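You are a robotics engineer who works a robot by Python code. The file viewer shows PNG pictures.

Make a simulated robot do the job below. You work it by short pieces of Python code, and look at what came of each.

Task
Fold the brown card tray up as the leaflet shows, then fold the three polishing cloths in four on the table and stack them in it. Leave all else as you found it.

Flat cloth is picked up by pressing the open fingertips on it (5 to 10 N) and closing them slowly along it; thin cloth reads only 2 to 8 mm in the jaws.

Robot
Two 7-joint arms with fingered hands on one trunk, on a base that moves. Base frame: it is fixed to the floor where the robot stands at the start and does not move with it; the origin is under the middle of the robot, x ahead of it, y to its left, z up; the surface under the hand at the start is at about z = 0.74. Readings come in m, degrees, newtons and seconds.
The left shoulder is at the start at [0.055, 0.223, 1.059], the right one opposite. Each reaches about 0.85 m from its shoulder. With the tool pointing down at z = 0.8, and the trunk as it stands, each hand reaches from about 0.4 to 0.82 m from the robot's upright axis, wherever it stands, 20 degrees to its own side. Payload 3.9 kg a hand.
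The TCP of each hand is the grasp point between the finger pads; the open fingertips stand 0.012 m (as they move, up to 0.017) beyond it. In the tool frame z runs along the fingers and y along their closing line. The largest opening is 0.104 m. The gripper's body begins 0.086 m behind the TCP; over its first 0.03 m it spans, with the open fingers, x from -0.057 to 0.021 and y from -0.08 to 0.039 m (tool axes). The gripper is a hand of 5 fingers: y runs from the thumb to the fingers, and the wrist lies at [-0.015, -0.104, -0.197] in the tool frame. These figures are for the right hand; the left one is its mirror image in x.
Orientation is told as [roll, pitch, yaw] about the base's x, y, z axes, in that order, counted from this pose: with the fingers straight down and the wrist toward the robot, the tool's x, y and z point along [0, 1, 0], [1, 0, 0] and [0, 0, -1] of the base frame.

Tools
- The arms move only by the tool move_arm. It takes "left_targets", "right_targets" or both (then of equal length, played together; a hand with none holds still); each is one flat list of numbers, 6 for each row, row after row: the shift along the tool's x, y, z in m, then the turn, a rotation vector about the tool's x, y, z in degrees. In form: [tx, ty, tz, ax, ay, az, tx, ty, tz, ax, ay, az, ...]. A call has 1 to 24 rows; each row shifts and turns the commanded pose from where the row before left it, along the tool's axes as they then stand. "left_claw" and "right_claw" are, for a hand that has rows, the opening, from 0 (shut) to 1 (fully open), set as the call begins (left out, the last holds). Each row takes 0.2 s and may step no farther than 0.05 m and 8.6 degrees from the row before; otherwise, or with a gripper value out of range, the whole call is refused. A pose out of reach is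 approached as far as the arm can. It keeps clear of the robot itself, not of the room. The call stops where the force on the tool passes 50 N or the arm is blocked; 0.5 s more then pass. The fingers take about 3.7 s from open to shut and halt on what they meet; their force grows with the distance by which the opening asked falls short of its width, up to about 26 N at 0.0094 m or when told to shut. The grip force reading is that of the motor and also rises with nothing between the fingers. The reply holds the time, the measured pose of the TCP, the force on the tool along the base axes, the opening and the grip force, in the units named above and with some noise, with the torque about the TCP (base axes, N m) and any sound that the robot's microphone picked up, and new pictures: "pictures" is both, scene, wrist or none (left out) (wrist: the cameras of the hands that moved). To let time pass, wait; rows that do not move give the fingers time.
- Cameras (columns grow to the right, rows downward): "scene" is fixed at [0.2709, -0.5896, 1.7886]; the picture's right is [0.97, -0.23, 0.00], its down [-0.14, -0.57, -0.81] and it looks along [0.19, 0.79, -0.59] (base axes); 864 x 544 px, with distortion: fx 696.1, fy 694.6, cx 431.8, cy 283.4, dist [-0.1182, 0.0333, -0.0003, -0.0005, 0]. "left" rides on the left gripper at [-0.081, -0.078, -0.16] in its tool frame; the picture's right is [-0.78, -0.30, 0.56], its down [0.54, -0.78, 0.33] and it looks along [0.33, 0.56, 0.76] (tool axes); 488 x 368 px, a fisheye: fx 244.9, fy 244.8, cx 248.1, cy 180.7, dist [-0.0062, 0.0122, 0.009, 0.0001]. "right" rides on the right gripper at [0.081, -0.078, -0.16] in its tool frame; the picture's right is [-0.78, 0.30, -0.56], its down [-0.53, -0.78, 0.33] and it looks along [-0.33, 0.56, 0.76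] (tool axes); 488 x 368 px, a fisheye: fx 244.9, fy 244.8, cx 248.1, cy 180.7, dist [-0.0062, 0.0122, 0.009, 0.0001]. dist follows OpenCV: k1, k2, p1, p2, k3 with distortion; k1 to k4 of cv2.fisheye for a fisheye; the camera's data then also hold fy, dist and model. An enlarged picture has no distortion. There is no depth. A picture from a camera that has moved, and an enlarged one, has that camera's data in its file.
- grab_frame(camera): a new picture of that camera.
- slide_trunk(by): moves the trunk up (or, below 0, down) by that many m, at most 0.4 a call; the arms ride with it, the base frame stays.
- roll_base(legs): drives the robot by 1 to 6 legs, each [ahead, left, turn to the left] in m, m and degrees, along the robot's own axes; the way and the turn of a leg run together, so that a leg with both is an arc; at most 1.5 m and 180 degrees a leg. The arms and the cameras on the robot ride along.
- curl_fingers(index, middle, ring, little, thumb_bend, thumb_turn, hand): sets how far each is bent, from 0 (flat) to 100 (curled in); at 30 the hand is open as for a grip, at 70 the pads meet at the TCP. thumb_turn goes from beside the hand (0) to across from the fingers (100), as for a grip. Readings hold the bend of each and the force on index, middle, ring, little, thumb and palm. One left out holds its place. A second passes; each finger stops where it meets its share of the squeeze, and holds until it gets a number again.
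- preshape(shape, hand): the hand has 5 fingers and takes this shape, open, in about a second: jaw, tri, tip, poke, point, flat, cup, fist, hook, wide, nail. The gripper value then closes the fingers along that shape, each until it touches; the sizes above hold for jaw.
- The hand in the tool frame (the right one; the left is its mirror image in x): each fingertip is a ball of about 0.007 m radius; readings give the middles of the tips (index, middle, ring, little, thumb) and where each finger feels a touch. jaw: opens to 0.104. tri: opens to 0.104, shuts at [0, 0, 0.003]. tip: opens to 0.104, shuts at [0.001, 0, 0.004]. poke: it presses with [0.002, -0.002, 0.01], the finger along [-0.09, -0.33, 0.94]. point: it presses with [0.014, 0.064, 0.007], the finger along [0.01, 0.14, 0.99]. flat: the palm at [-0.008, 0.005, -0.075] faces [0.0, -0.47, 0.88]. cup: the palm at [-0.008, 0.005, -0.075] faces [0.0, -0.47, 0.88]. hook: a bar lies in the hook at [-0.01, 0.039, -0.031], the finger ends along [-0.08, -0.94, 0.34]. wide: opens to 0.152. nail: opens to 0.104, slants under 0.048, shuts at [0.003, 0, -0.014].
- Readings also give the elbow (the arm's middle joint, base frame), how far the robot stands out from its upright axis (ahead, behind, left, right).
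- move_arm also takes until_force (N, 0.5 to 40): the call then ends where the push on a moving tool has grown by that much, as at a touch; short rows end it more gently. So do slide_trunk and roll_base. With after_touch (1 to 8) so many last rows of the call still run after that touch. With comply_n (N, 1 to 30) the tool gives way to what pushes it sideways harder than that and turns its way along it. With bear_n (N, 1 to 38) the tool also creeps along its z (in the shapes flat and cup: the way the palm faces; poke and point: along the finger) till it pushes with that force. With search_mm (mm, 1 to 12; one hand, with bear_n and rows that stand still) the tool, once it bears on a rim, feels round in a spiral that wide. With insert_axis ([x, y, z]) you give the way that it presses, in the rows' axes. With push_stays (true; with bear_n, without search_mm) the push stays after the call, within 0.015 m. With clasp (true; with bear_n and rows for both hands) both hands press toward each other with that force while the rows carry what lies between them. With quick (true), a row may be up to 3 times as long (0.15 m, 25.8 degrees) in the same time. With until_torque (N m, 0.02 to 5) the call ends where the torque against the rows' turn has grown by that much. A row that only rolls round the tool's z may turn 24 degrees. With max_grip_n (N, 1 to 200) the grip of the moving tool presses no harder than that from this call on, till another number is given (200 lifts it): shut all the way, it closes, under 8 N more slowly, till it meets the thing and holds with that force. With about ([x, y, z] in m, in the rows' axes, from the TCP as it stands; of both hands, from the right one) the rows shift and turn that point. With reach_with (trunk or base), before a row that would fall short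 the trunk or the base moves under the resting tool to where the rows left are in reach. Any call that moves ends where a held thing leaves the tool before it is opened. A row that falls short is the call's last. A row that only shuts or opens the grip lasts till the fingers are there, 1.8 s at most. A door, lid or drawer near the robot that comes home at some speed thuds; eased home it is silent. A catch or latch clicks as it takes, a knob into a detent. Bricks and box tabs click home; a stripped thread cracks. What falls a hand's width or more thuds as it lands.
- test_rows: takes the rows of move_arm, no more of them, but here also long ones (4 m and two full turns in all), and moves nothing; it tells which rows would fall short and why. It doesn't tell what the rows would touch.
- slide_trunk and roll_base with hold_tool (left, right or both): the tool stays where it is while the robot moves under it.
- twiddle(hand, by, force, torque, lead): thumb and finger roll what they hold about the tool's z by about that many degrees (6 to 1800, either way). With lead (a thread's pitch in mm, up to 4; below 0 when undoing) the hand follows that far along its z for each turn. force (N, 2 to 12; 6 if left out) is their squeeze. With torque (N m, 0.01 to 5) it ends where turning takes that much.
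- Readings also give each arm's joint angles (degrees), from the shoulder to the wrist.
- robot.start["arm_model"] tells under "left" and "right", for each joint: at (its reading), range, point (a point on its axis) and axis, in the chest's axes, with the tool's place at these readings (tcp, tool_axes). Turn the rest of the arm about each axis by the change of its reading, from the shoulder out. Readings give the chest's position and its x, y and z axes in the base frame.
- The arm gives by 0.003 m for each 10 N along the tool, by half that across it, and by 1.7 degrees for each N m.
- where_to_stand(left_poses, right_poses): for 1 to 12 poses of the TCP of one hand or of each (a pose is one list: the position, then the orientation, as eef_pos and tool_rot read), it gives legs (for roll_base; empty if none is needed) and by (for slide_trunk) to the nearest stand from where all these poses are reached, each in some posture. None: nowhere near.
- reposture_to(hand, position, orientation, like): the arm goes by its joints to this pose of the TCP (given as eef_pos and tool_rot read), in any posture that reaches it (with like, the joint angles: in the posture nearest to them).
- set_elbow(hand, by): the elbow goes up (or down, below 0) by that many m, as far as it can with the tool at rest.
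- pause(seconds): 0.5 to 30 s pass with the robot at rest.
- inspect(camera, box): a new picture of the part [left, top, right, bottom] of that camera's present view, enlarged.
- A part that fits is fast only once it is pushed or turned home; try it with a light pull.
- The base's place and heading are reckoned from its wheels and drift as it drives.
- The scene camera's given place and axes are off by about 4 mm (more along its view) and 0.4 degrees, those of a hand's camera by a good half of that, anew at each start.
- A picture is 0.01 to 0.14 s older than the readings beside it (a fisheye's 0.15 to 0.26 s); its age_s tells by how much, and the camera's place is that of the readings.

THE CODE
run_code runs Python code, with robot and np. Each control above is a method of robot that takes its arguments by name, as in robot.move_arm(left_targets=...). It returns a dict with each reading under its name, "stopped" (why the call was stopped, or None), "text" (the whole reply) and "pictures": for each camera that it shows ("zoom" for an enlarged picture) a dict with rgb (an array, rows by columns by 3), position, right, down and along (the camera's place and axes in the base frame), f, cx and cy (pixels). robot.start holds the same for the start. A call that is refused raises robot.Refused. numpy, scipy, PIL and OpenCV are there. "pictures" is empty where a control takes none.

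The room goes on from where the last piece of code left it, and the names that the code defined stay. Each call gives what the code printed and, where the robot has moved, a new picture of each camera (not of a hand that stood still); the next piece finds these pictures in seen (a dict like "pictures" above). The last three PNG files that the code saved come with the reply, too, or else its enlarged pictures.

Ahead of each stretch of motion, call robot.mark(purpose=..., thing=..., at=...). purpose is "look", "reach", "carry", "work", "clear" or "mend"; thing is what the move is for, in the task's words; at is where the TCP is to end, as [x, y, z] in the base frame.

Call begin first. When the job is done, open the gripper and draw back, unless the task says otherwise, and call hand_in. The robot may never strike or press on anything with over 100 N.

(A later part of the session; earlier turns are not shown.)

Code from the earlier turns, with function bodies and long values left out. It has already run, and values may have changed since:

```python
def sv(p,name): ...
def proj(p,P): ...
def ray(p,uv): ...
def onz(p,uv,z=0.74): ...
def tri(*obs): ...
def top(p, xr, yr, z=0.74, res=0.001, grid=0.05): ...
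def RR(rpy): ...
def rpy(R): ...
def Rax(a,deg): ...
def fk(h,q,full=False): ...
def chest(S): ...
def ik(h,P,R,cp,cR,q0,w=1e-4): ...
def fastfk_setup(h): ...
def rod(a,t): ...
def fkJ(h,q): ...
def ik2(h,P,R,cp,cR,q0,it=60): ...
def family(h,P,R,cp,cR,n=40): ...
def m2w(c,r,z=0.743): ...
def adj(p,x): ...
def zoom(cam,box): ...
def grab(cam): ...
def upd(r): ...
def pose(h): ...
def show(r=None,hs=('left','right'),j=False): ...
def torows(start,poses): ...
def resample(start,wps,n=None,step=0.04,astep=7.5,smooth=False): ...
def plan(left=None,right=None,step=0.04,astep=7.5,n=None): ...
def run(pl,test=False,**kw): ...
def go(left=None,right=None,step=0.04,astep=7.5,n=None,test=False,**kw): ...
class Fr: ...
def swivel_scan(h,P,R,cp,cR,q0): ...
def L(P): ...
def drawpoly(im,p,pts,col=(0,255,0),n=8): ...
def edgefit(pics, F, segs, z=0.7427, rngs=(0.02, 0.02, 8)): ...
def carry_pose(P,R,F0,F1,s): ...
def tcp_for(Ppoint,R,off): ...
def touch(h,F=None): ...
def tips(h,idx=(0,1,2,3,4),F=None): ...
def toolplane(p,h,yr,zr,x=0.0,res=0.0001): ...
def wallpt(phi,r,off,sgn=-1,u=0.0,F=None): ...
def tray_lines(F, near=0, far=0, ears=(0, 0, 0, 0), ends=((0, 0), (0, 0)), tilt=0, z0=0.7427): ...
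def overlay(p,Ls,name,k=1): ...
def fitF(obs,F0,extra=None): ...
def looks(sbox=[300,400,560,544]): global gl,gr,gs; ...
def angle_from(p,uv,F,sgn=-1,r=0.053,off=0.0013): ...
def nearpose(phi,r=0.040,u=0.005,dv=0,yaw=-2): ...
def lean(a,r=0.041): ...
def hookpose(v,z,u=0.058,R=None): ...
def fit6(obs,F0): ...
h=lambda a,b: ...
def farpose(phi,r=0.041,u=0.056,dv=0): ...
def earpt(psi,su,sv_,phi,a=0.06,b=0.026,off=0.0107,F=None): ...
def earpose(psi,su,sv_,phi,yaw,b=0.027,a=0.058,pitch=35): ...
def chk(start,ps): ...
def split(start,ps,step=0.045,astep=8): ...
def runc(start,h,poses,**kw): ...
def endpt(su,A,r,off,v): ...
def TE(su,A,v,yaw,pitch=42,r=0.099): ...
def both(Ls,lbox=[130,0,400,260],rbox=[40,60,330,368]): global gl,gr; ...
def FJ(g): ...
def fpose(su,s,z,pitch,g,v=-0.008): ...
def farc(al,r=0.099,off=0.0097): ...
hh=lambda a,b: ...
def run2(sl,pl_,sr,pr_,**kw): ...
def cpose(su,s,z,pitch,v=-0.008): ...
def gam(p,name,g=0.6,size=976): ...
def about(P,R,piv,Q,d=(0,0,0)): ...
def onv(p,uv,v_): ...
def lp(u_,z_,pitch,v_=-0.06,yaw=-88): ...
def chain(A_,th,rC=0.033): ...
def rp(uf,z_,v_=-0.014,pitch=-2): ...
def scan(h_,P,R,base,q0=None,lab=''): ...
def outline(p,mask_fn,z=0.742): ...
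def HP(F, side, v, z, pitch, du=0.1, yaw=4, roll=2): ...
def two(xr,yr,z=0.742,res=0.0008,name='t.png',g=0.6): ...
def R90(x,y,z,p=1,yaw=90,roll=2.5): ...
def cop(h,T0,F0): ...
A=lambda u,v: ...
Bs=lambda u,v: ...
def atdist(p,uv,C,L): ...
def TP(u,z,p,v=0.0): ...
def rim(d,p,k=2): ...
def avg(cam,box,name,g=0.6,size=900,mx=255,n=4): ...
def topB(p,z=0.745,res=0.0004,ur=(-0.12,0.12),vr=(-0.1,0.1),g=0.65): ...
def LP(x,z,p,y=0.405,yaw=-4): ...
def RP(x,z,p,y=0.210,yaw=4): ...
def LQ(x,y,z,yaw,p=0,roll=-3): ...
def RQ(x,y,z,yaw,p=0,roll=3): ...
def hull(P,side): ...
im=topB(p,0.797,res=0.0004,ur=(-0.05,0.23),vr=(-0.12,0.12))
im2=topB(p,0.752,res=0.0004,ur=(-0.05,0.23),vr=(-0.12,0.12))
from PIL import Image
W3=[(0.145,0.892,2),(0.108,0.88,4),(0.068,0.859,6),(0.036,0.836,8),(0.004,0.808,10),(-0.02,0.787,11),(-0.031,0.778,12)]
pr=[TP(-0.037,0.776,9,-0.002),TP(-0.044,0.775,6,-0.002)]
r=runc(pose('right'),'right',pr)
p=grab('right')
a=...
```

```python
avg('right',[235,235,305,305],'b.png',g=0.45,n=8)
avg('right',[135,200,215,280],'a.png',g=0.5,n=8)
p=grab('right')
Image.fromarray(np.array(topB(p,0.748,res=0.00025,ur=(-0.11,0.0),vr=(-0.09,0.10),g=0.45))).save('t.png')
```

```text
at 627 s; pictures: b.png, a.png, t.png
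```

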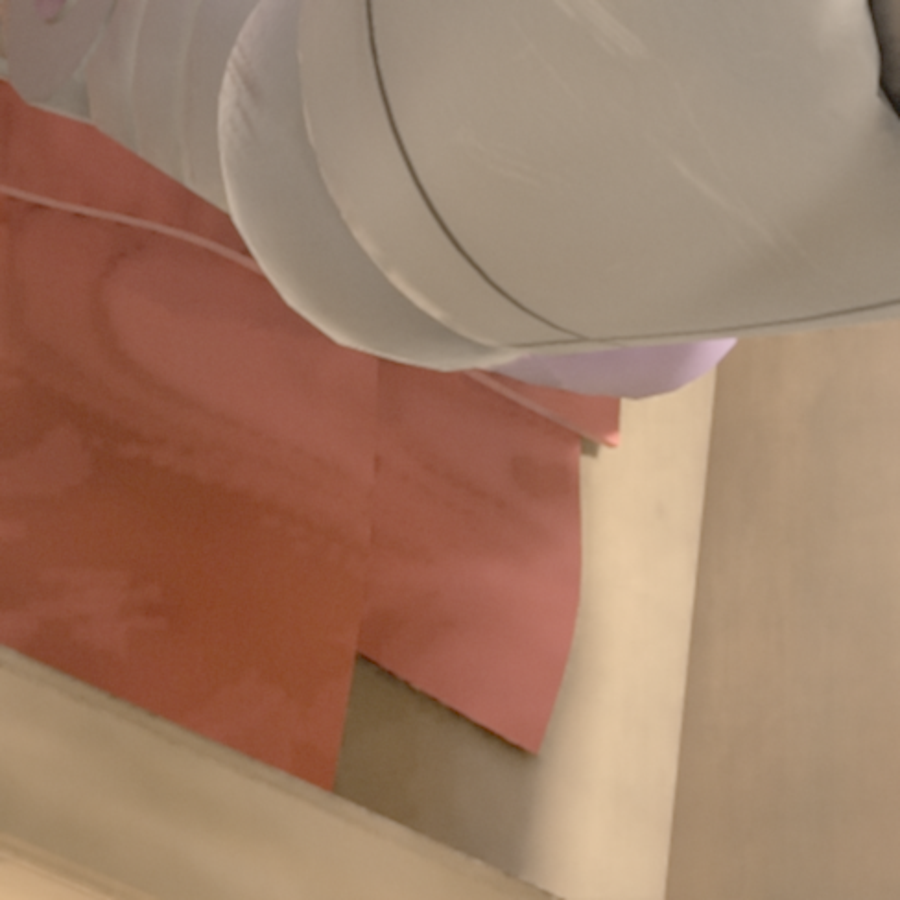

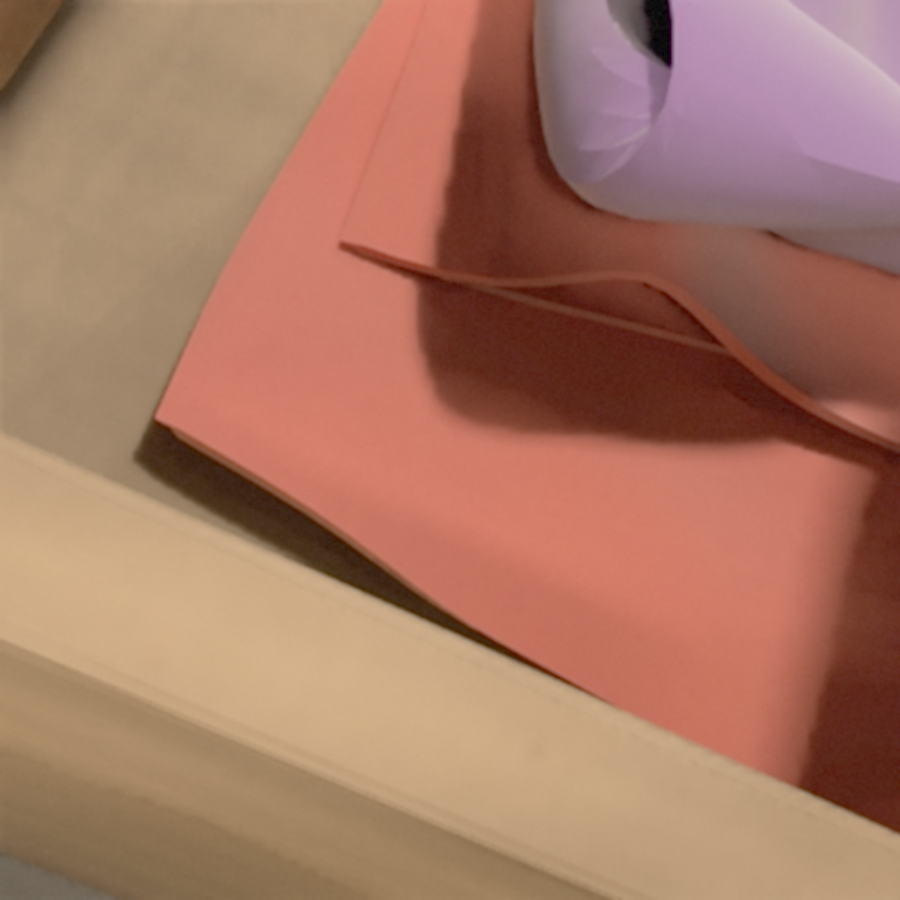

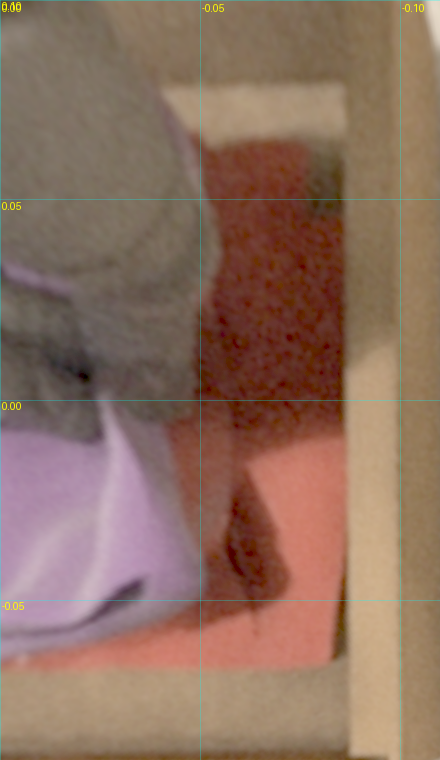

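```python
W=[(-0.045,0.775,4),(-0.048,0.775,0),(-0.051,0.775,-4),(-0.054,0.776,-8),(-0.055,0.781,-10),(-0.052,0.80,-8),(-0.04,0.825,-4),(-0.025,0.85,0)]
pr=[TP(u,z,p,-0.002) for u,z,p in W]
robot.mark(purpose='clear',thing='purple polishing cloth',at=list(np.round(pr[-1][0],3)))
r=runc(pose('right'),'right',pr,right_claw=0.22,until_force=6); show(r,('right',)); print(r['stopped'])
p=grab('right')
a=np.hstack([np.array(topB(p,0.797,res=0.0004,ur=(-0.12,0.14),vr=(-0.11,0.11))),np.array(topB(p,0.76,res=0.0004,ur=(-0.12,0.14),vr=(-0.11,0.11)))]); Image.fromarray(a).save('t.png')
avg('right',[120,110,340,330],'b.png')
```

```text
> right joints allow a turn about the tool's z of: [90.0, -150.0]
right t 631.8 [0.4632, -0.0342, 0.8497] [1.8, 0.0, 98.5] F [-0.5, -0.2, 0.7] gap 0.024 ff [0.0, 0.1, 0.0, 0.0, 0.1, 0.1]
None
at 632 s; pictures: scene, right, t.png, b.png
```

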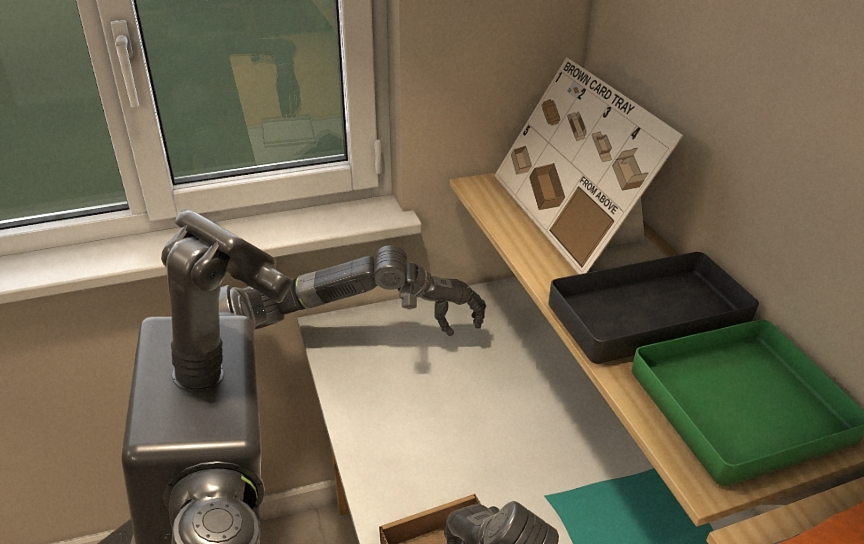

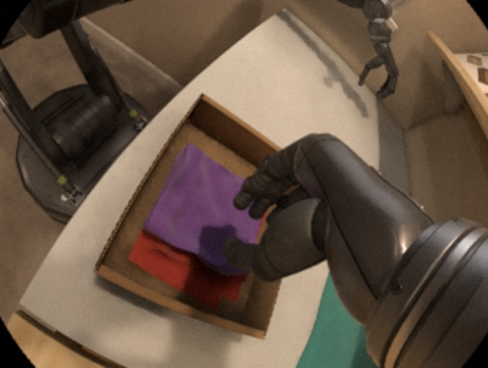

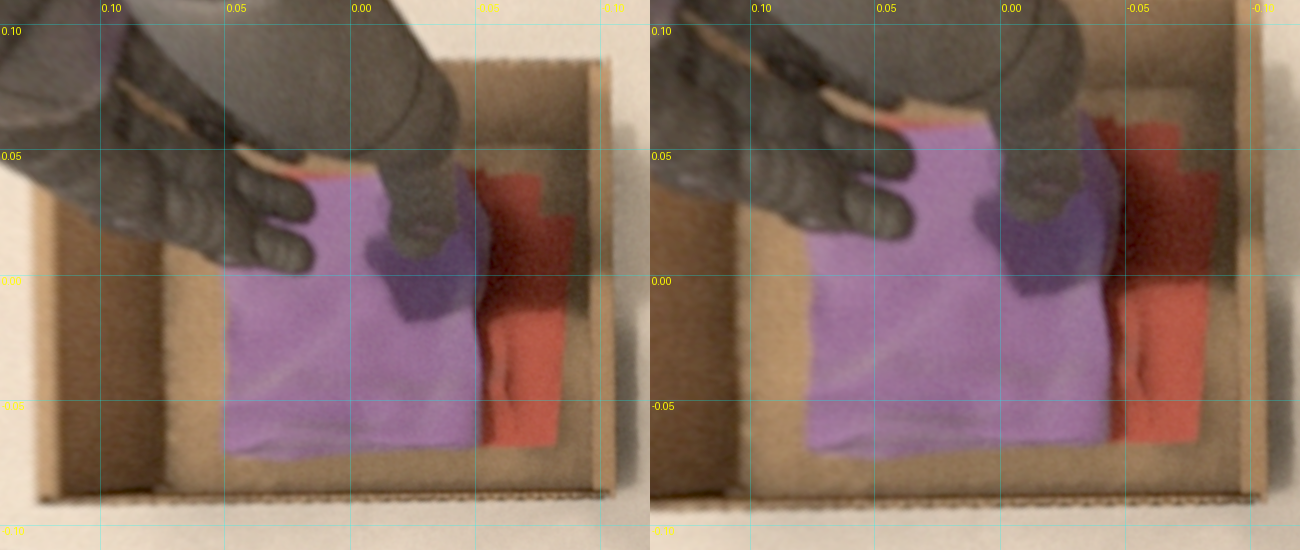

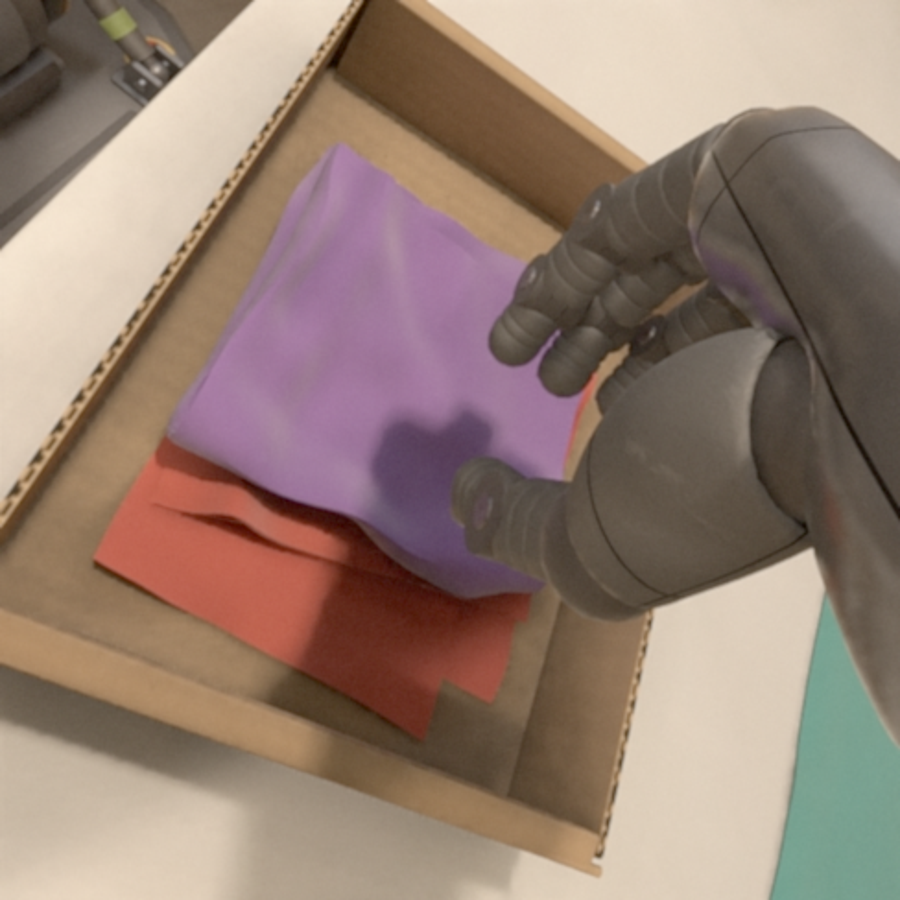

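```python
ps=grab('scene'); pl_=grab('left'); pr_=grab('right')
ims=[np.array(top(q,(0.6,0.98),(-0.2,0.2),z=0.741,res=0.0009)) for q in (ps,pl_,pr_)]
Image.fromarray(np.hstack(ims)).save('t.png')
F=Fr((0.796,0.008),3)
pl=[LP(0.66,0.82,15,0.40),LP(0.70,0.81,12,0.24,-3),LP(0.755,0.788,4,0.135,-2),HP(F,1,0,0.775,0.1,0.098,4,2.5)]
pr=[RQ(0.55,-0.06,0.855,70,5,2.5),RQ(0.66,-0.085,0.83,35,11,2.5),RQ(0.76,-0.09,0.79,12,4,2.5),HP(F,-1,0,0.775,0.1,0.098,4,2.5)]
t=go(left=pl,right=pr,n=20,test=True)
show(j=True)
```

```text
20 rows; test: every row is in reach
left fingertips at the last pose, as now bent (base frame): [[0.823, 0.1, 0.771], [0.823, 0.117, 0.77], [0.824, 0.133, 0.774], [0.826, 0.149, 0.785], [0.762, 0.107, 0.772]]
right fingertips at the last pose, as now bent (base frame): [[0.819, -0.082, 0.77], [0.821, -0.099, 0.769], [0.823, -0.115, 0.772], [0.827, -0.131, 0.783], [0.782, -0.092, 0.77]]
left t 631.8 [0.6301, 0.5446, 0.8145] [-2.7, -16.1, -4.2] F [-0.8, -0.2, 0.1] gap 0.0453 ff [0.0, 0.0, 0.0, 0.1, 0.0, 0.0] q [20.5, 54.8, -0.6, 107.6, 50.5, -58.2, 13.2] el [0.196, 0.642, 0.878]
right t 631.8 [0.4632, -0.0342, 0.8497] [1.8, 0.0, 98.5] F [-0.5, -0.2, 0.7] gap 0.024 ff [0.0, 0.1, 0.0, 0.0, 0.1, 0.1] q [84.6, 63.5, -74.9, 115.9, 114.3, -71.3, -50.5] el [0.294, -0.357, 1.024]
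at 632 s; pictures: scene, t.png
```

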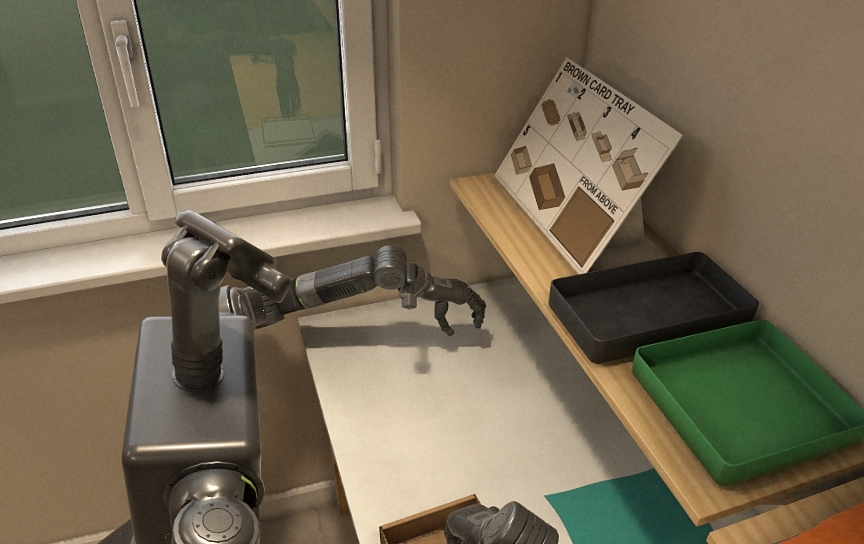

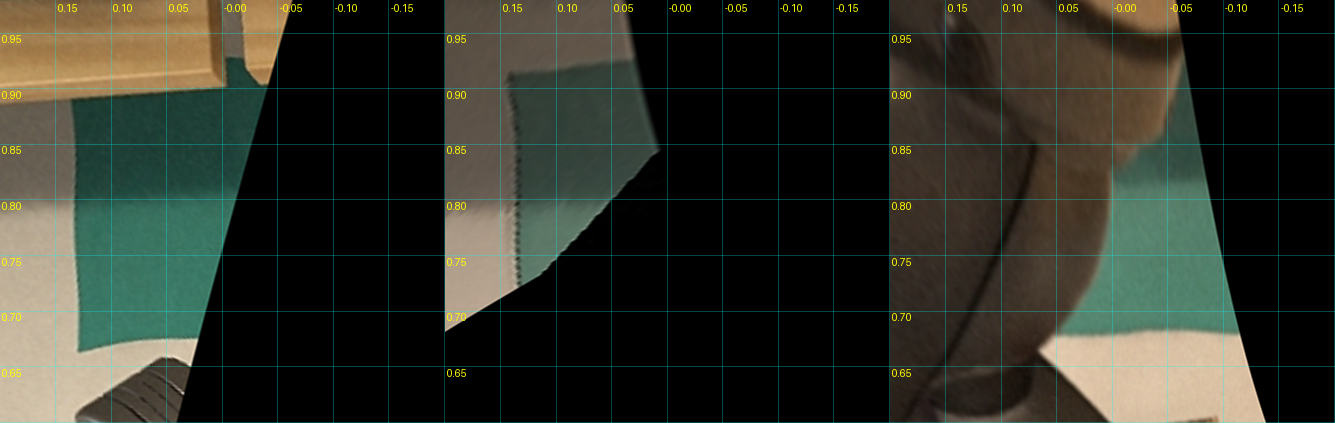

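```python
robot.mark(purpose='reach',thing='teal polishing cloth',at=list(np.round(pl[-1][0],3)))
r=go(left=pl,right=pr,n=20,left_claw=0.45,right_claw=0.45); show(r,j=True)
two((0.63,0.97),(-0.16,0.18),z=0.741,res=0.0006,g=0.5)
```

```text
> left joints allow a turn about the tool's z of: [50.0, -20.0]
  > right joints allow a turn about the tool's z of: [80.0, -40.0]
left t 637.1 [0.7933, 0.1069, 0.7744] [-2.4, -0.2, -0.7] F [-0.8, -0.6, 0.2] gap 0.0453 ff [0.0, 0.1, 0.0, 0.0, 0.1, 0.0] q [76.8, -8.6, -50.9, 40.5, 21.6, -66.5, 41.8] el [0.44, 0.309, 0.95]
right t 637.1 [0.8011, -0.0898, 0.7729] [2.7, 0.3, 6.9] F [-0.8, 0.0, 0.3] gap 0.0457 ff [0.1, 0.0, 0.0, 0.0, 0.0, 0.1] q [87.0, 32.4, -83.1, 57.4, 70.2, -49.4, 23.0] el [0.416, -0.232, 1.002]
at 637 s; pictures: scene, right, left, t.png
```

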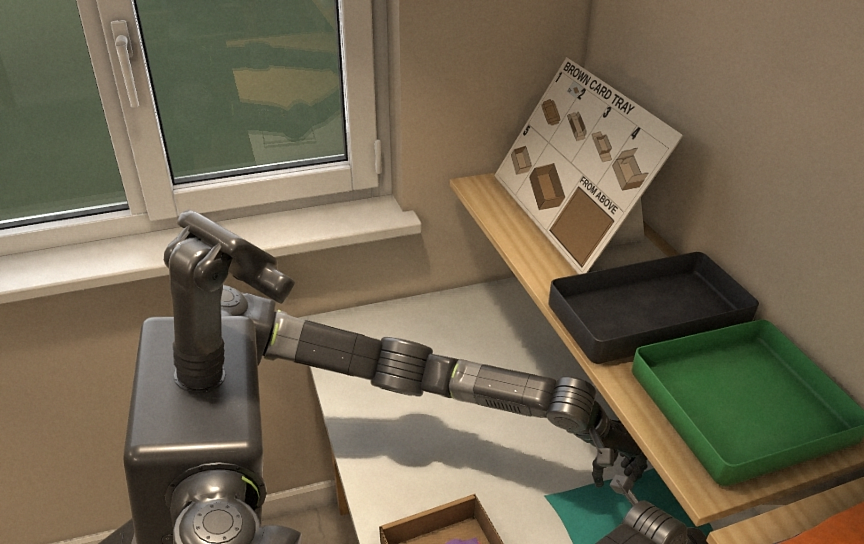

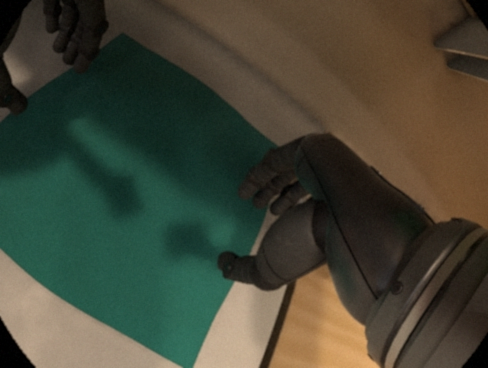

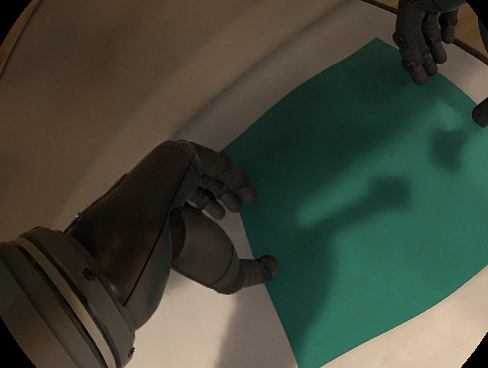

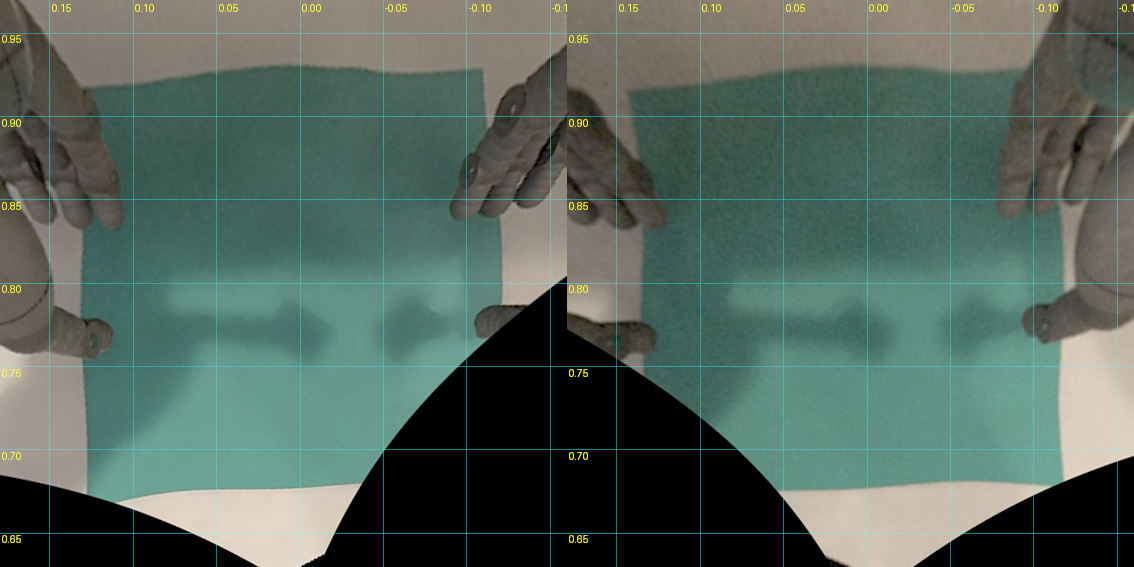

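```python
F=Fr((0.8075,0.0065),2.6)
pl=[HP(F,1,0,0.765,0.1,0.098,4,2.5),HP(F,1,0,0.757,0.1,0.098,4,2.5)]; pr=[HP(F,-1,0,0.765,0.1,0.098,4,2.5),HP(F,-1,0,0.757,0.1,0.098,4,2.5)]
r=go(left=pl,right=pr,n=3); show(r)
T0={h_:np.array(r[h_+'_torque']) for h_ in ('left','right')}; F0={h_:np.array(r[h_+'_force']) for h_ in ('left','right')}
robot.mark(purpose='work',thing='teal polishing cloth',at=[0.803,0.1045,0.752])
r=robot.move_arm(left_targets=[0]*24,right_targets=[0]*24,bear_n=7); upd(r); show(r)
for h_ in ('left','right'): print(h_,cop(h_,T0[h_],F0[h_]))
```

```text
> left joints allow a turn about the tool's z of: [40.0, -10.0]
  > right joints allow a turn about the tool's z of: [70.0, -30.0]
left t 639.2 [0.8026, 0.104, 0.7583] [-2.4, -0.1, -1.7] F [-1.0, -0.4, 0.2] gap 0.0453 ff [0.0, 0.0, 0.1, 0.0, 0.0, 0.0]
right t 639.2 [0.8119, -0.0918, 0.757] [2.6, -0.1, 6.9] F [-0.3, -0.1, 0.5] gap 0.0457 ff [0.0, 0.0, 0.1, 0.0, 0.0, 0.0]
  > left joints allow a turn about the tool's z of: [30.0, -10.0]
  > right joints allow a turn about the tool's z of: [70.0, -30.0]
left t 640.5 [0.8023, 0.1033, 0.7519] [-2.3, -0.3, -1.7] F [-0.6, 0.3, 7.3] gap 0.0466 ff [0.0, 0.0, 0.0, 0.0, 0.1, 0.0]
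right t 640.5 [0.812, -0.0902, 0.7524] [2.5, -0.5, 7.0] F [-0.7, 0.1, 6.7] gap 0.0465 ff [0.0, 0.0, 0.1, 0.1, 0.0, 0.0]
left (np.float64(7.1), 'cop x,y', array([ 0.0112, -0.0002]))
right (np.float64(6.2), 'cop x,y', array([-0.0128,  0.0114]))
at 641 s; pictures: scene, right, left
```

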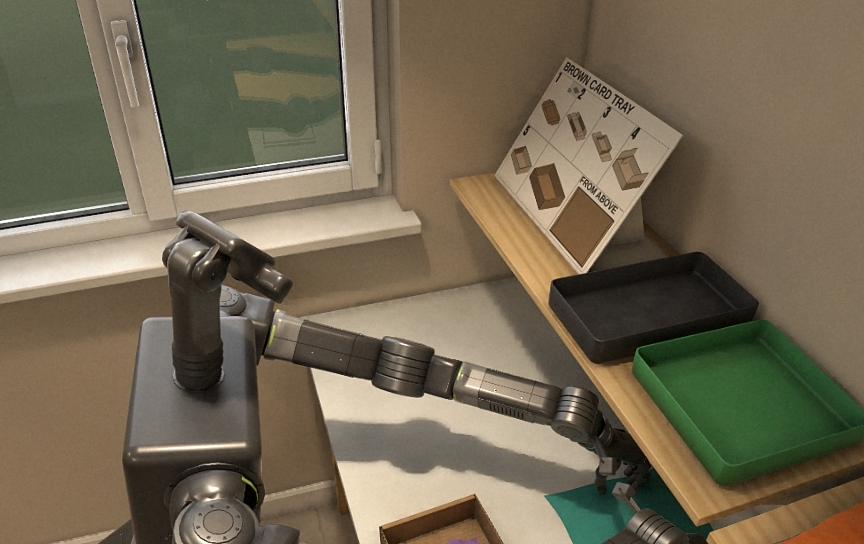

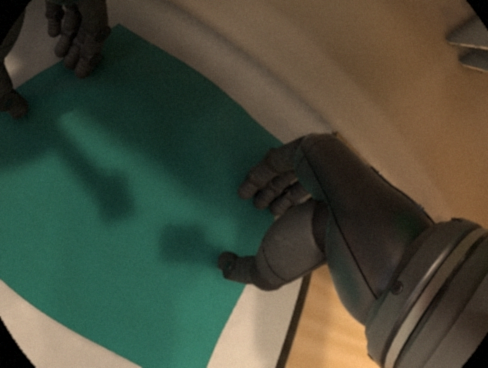

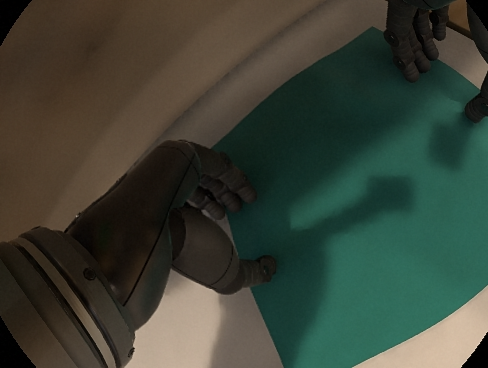

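```python
r=robot.move_arm(left_targets=[0]*60,right_targets=[0,0,0,-0.12,0,0]+[0]*54,bear_n=7,left_claw=0,right_claw=0); upd(r); show(r); print(r['stopped'])
two((0.63,0.97),(-0.16,0.18),z=0.741,res=0.0006,g=0.5)
```

```text
> left joints allow a turn about the tool's z of: [30.0, -10.0]
  > right joints allow a turn about the tool's z of: [70.0, -30.0]
left t 643.1 [0.8027, 0.1018, 0.7534] [-2.5, -0.4, -1.8] F [1.1, -1.9, 8.0] gap 0.0 ff [0.0, 0.0, 0.0, 0.1, 0.0, 0.0]
right t 643.1 [0.8123, -0.0898, 0.7538] [2.6, -0.5, 7.0] F [-0.5, 1.4, 8.0] gap 0.0 ff [0.0, 0.0, 0.0, 0.0, 0.1, 0.0]
None
at 644 s; pictures: scene, right, left, t.png
```

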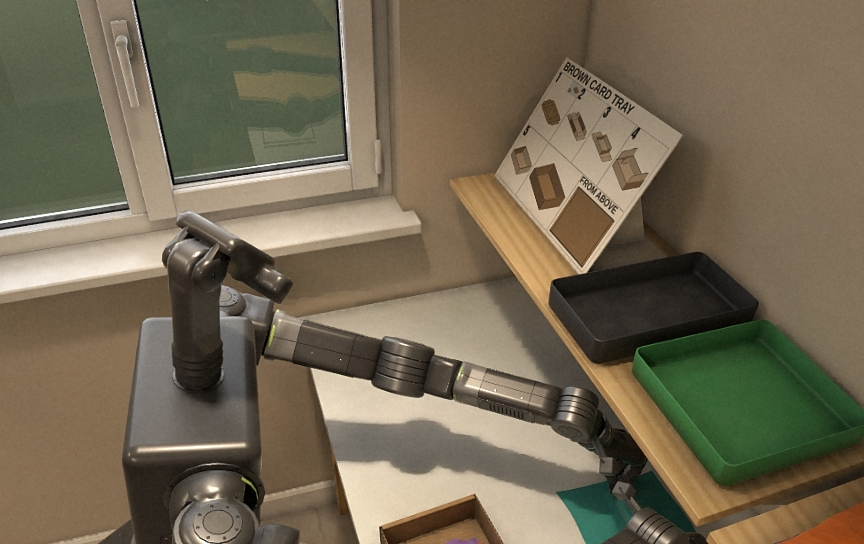

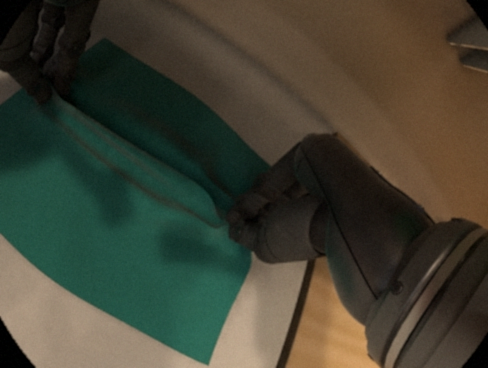

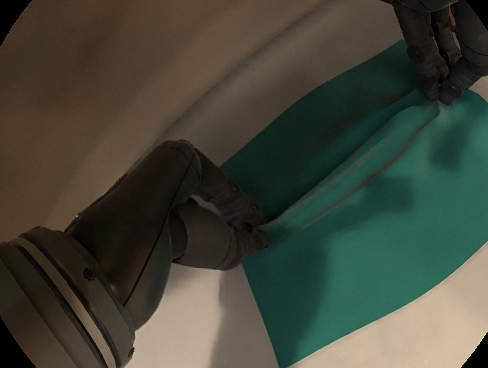

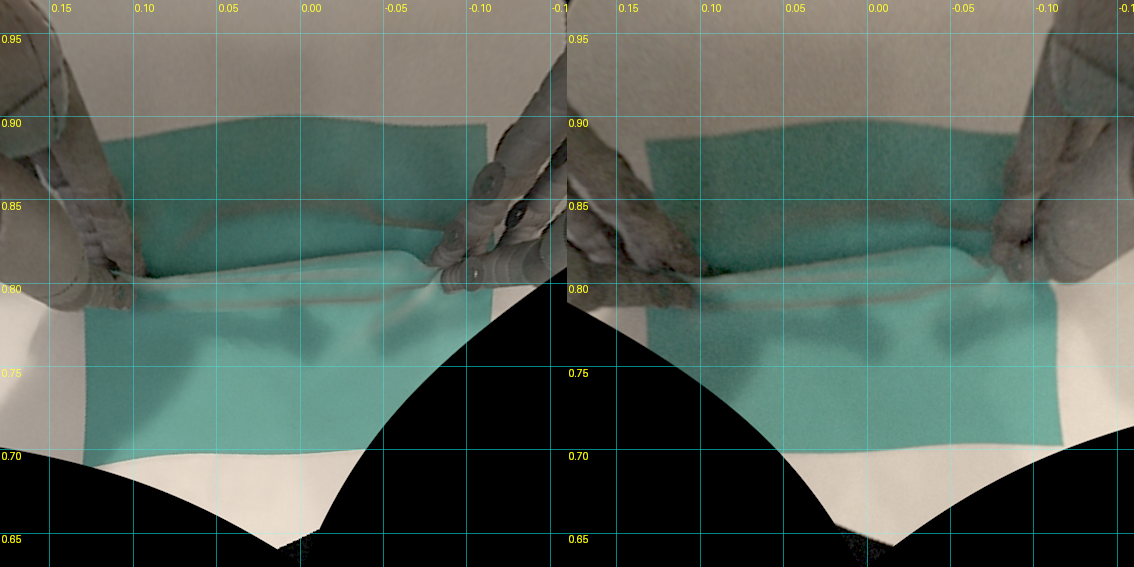

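```python
W=[(0.792,0.778,2,0.0,1.0),(0.768,0.805,8,0.0,0.9),(0.738,0.836,15,0.003,0.7),(0.708,0.867,20,0.015,0.5),(0.692,0.886,22,0.06,0.35),(0.684,0.888,22,0.18,0.15),(0.68,0.886,22,0.30,0.0)]
pl=[LP(x,z,p,0.1025+dy,-4+2.6*k) for x,z,p,dy,k in W]; pr=[RP(x+0.009*k,z,p,-0.0905+dy,4+2.6*k) for x,z,p,dy,k in W]
t=go(left=pl,right=pr,n=22,test=True)
robot.mark(purpose='work',thing='teal polishing cloth',at=[0.68,0.4025,0.884])
if 'every row' in t['text']:
    r=go(left=pl,right=pr,n=22); show(r); print(r['stopped'])
    avg('left',[230,60,488,318],'a.png'); avg('right',[0,60,258,318],'b.png'); avg('scene',[450,320,610,480],'c.png')
```

```text
22 rows; test: every row is in reach
left fingertips at the last pose, as now bent (base frame): [[0.685, 0.397, 0.878], [0.684, 0.411, 0.878], [0.682, 0.432, 0.879], [0.68, 0.446, 0.891], [0.672, 0.404, 0.874]]
right fingertips at the last pose, as now bent (base frame): [[0.687, 0.217, 0.877], [0.686, 0.198, 0.876], [0.684, 0.181, 0.878], [0.683, 0.166, 0.89], [0.678, 0.209, 0.875]]
  > left joints allow a turn about the tool's z of: [200.0, -130.0]
  > right joints allow a turn about the tool's z of: [120.0, -160.0]
left t 649.8 [0.6788, 0.4038, 0.8811] [-2.3, -21.6, -3.5] F [-0.6, -1.2, 0.0] gap 0.0 ff [0.0, 0.0, 0.0, 0.0, 0.0, 0.0]
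right t 649.8 [0.6815, 0.209, 0.8794] [2.1, -21.6, 4.2] F [-0.5, 1.1, 0.4] gap 0.0 ff [0.0, 0.0, 0.0, 0.0, 0.0, 0.1]
None
at 650 s; pictures: scene, right, left, a.png, b.png, c.png
```

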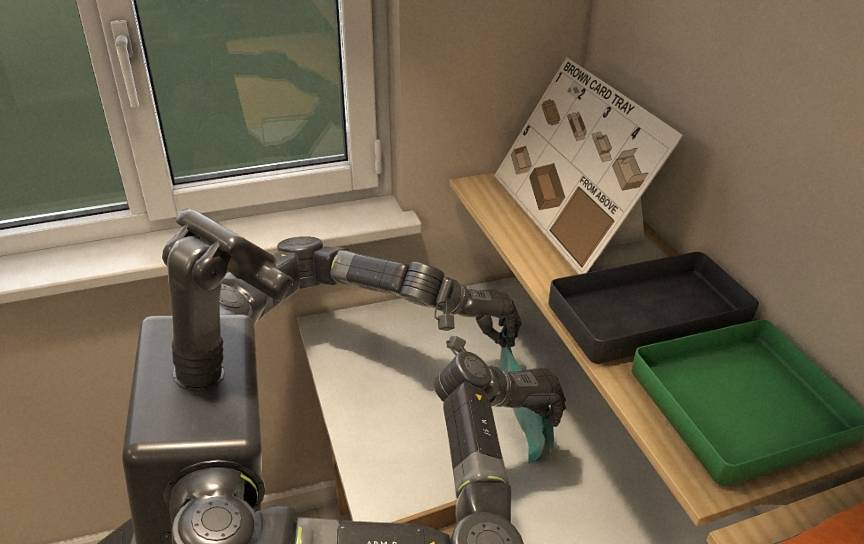

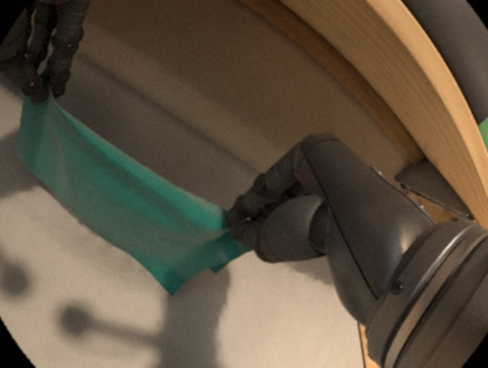

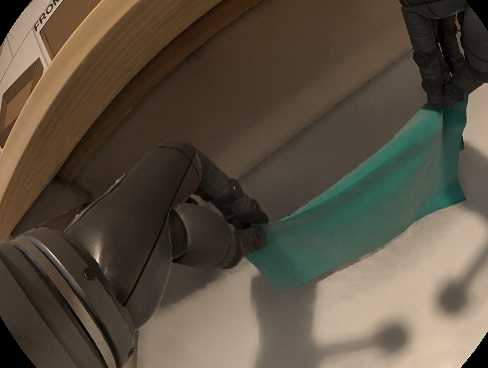

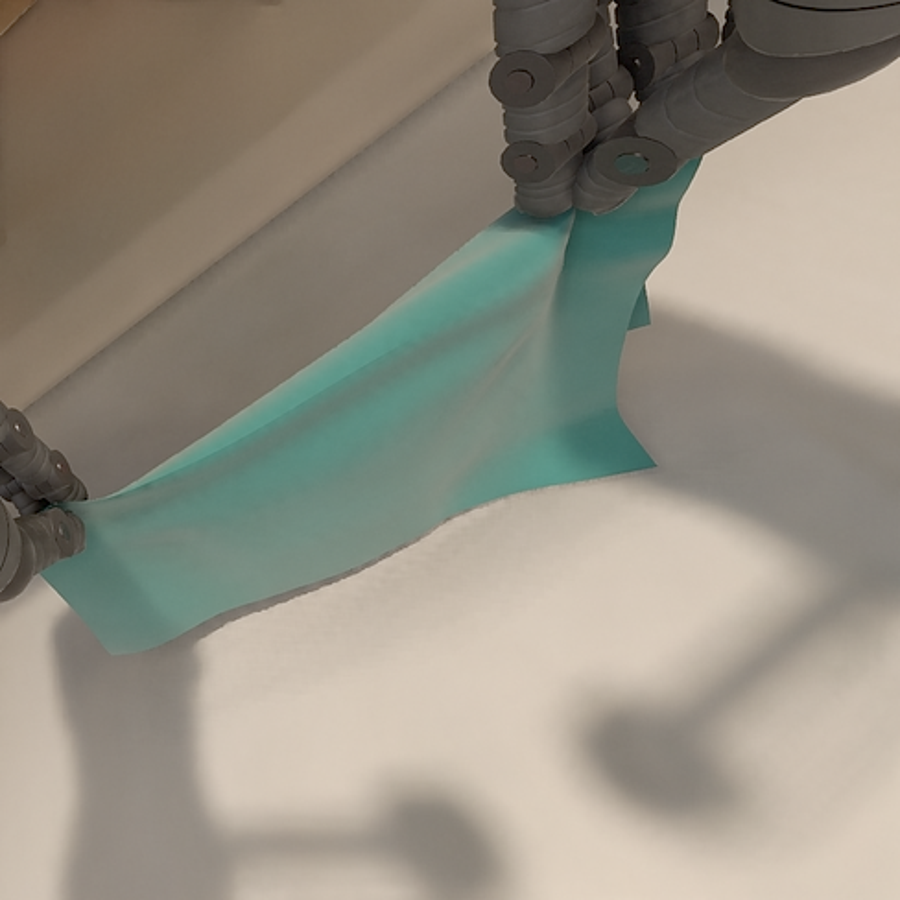

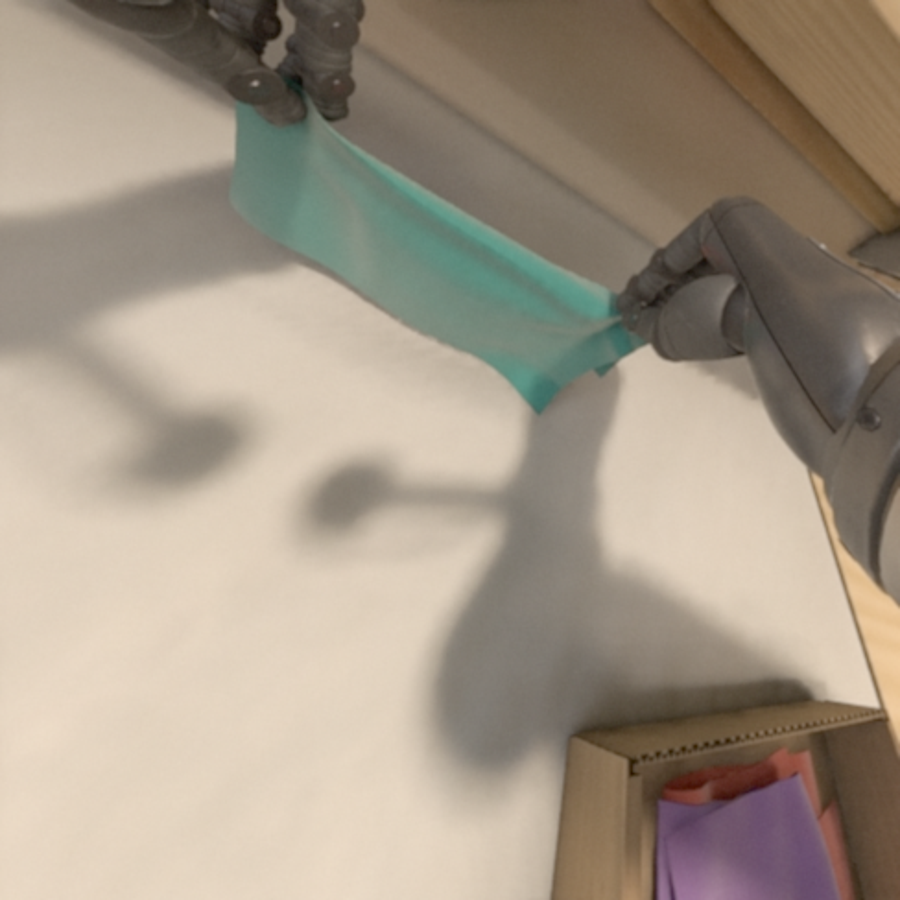

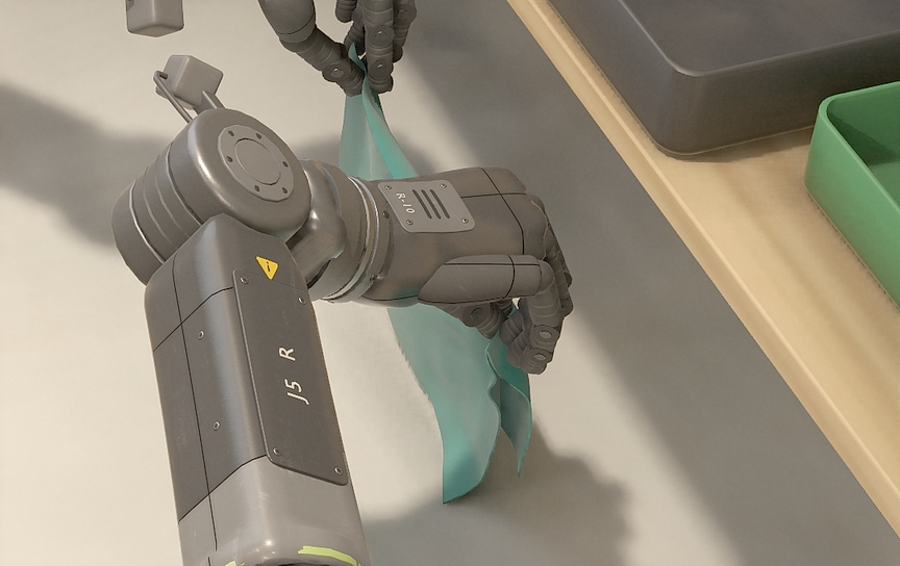

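```python
pL=grab('left'); pR=grab('right'); pS=grab('scene')
print('near R',tri((pL,(466,200)),(pR,(174,295))))
print('far R',tri((pL,(464,149)),(pR,(216,273))))
print('near L',tri((pL,(277,288)),(pR,(17,155))))
avg('scene',[505,395,575,475],'c.png'); avg('left',[400,70,488,215],'a.png'); avg('right',[150,190,270,310],'b.png')
```

```text
near R (array([0.6668, 0.2041, 0.7348]), [np.float64(0.0011505594135201077), np.float64(0.0011505594135204542)])
far R (array([0.6929, 0.1808, 0.7827]), [np.float64(0.000995151219470031), np.float64(0.0009951512194699343)])
near L (array([0.6845, 0.4496, 0.7647]), [np.float64(0.003786699284226764), np.float64(0.0037866992842267456)])
at 650 s; pictures: c.png, a.png, b.png
```

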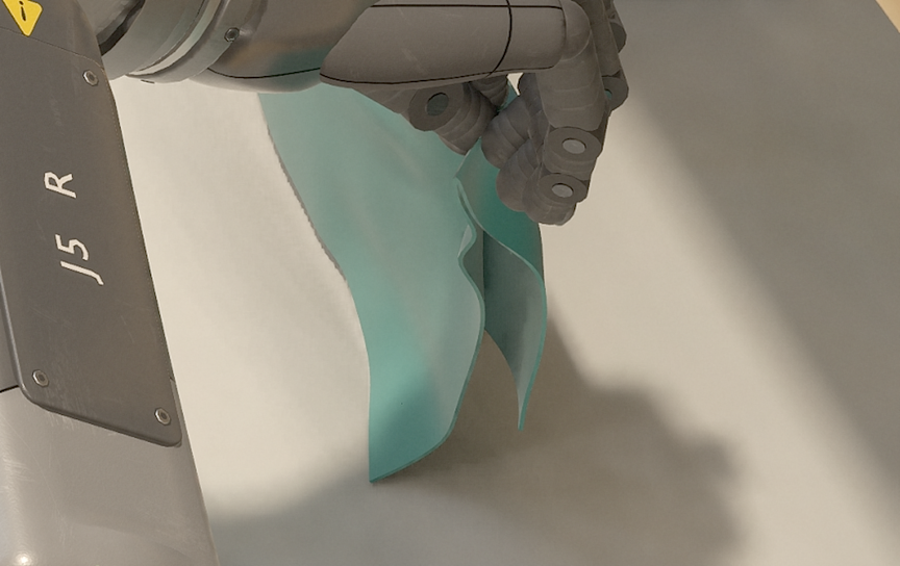

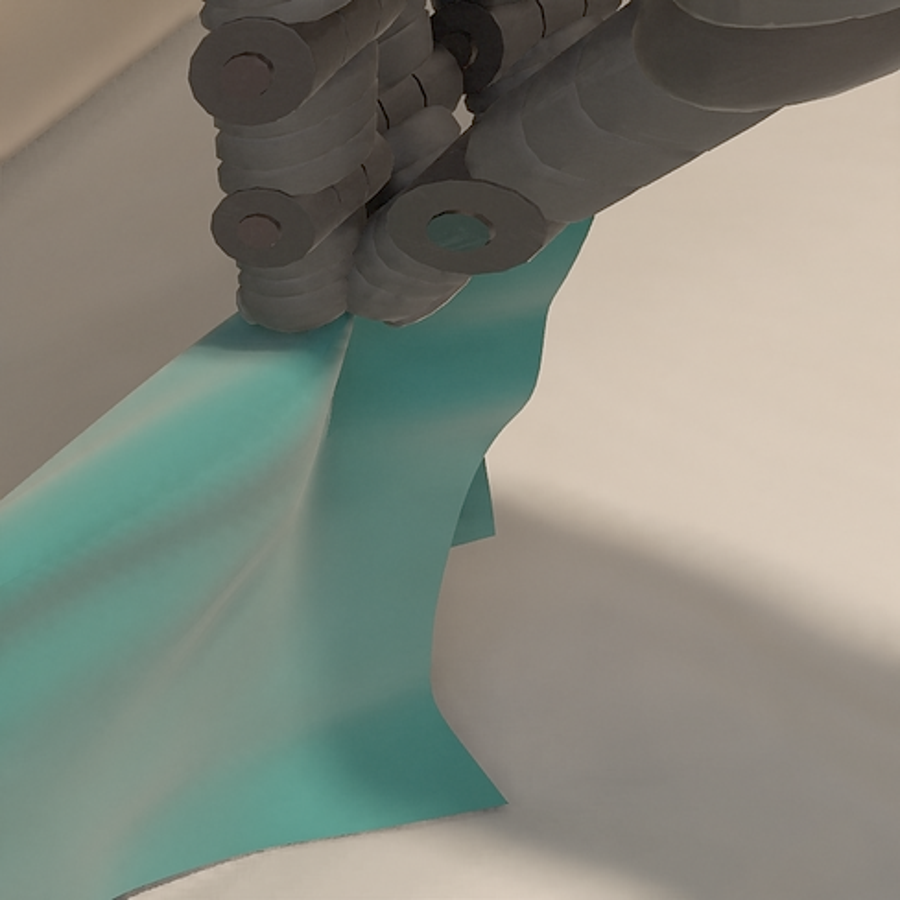

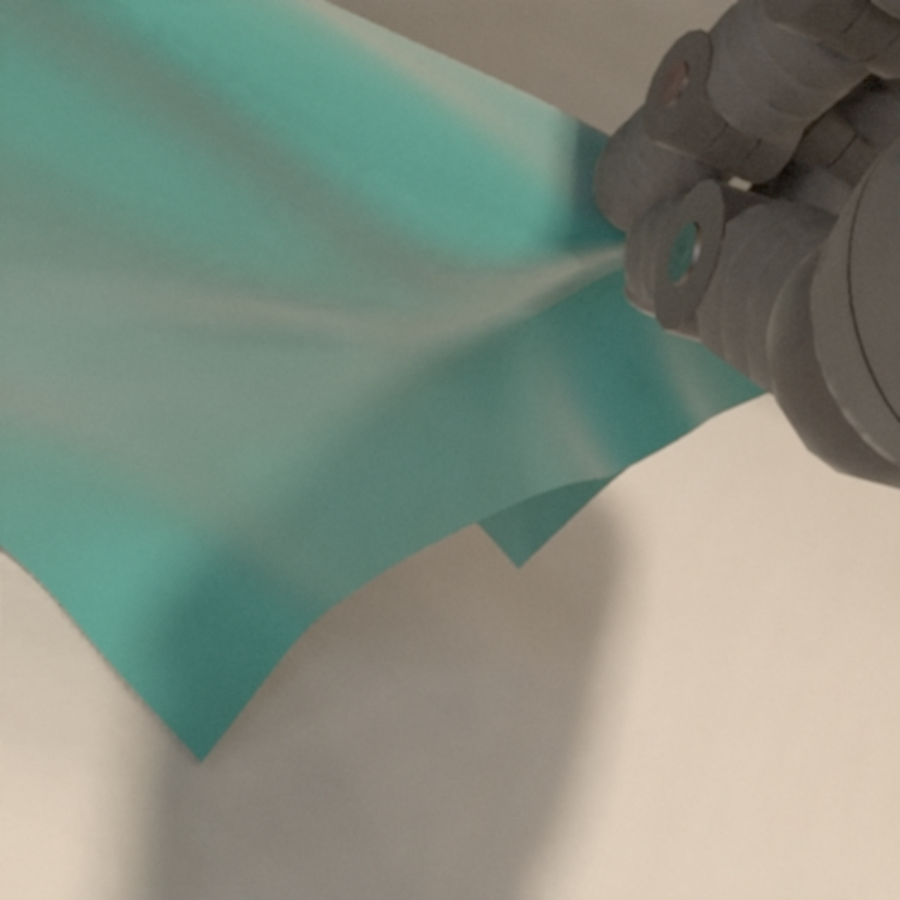

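```python
WR=[(0.674,0.898,23,0.212),(0.640,0.891,23,0.213),(0.603,0.882,23,0.214),(0.575,0.866,23,0.214),(0.556,0.832,23,0.213),(0.542,0.793,23,0.212),(0.534,0.770,23,0.211),(0.532,0.763,23,0.211)]
WL=[(0.674,0.882,23,0.403),(0.642,0.868,23,0.403),(0.608,0.851,23,0.402),(0.578,0.830,23,0.402),(0.556,0.805,23,0.403),(0.542,0.783,23,0.403),(0.534,0.768,23,0.403),(0.532,0.763,23,0.403)]
def dens(W,k=2):
    W=np.array(W,float); out=[]
    for i in range(len(W)):
        if i>0:
            for j in range(1,k): out.append(W[i-1]+(W[i]-W[i-1])*j/k)
        out.append(W[i])
    return out
pl=[LP(*w) for w in dens(WL)]; pr=[RP(*w) for w in dens(WR)]
robot.mark(purpose='work',thing='teal polishing cloth',at=[0.532,0.403,0.763])
r=run2(pose('left'),pl,pose('right'),pr); show(r); print(r['stopped'])
two((0.45,0.72),(0.14,0.48),res=0.0007)
avg('scene',[420,360,580,500],'c.png')
```

```text
STOPPED: stopped in row 4 (left hand): the arm was blocked (forearm on something outside); the commanded pose is now the measured one
  > left joints allow a turn about the tool's z of: [210.0, -120.0]
  > right joints allow a turn about the tool's z of: [110.0, -220.0]
  > the left forearm leant on something, up to 14 N
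  > stops so far: 1
  > stopped in row 4 (left hand): the arm was blocked (forearm on something outside); the commanded pose is now the measured one
left t 650.8 [0.6616, 0.4023, 0.8755] [-2.7, -23.0, -3.9] F [-0.8, -0.4, 0.1] gap 0.0 ff [0.0, 0.0, 0.0, 0.0, 0.0, 0.0]
right t 650.8 [0.6608, 0.2126, 0.8944] [2.6, -23.1, 3.5] F [-0.4, 1.0, 0.2] gap 0.0 ff [0.2, 0.0, 0.0, 0.0, 0.0, 0.0]
stopped in row 4 (left hand): the arm was blocked (forearm on something outside); the commanded pose is now the measured one
at 653 s; pictures: scene, right, left, t.png, c.png
```

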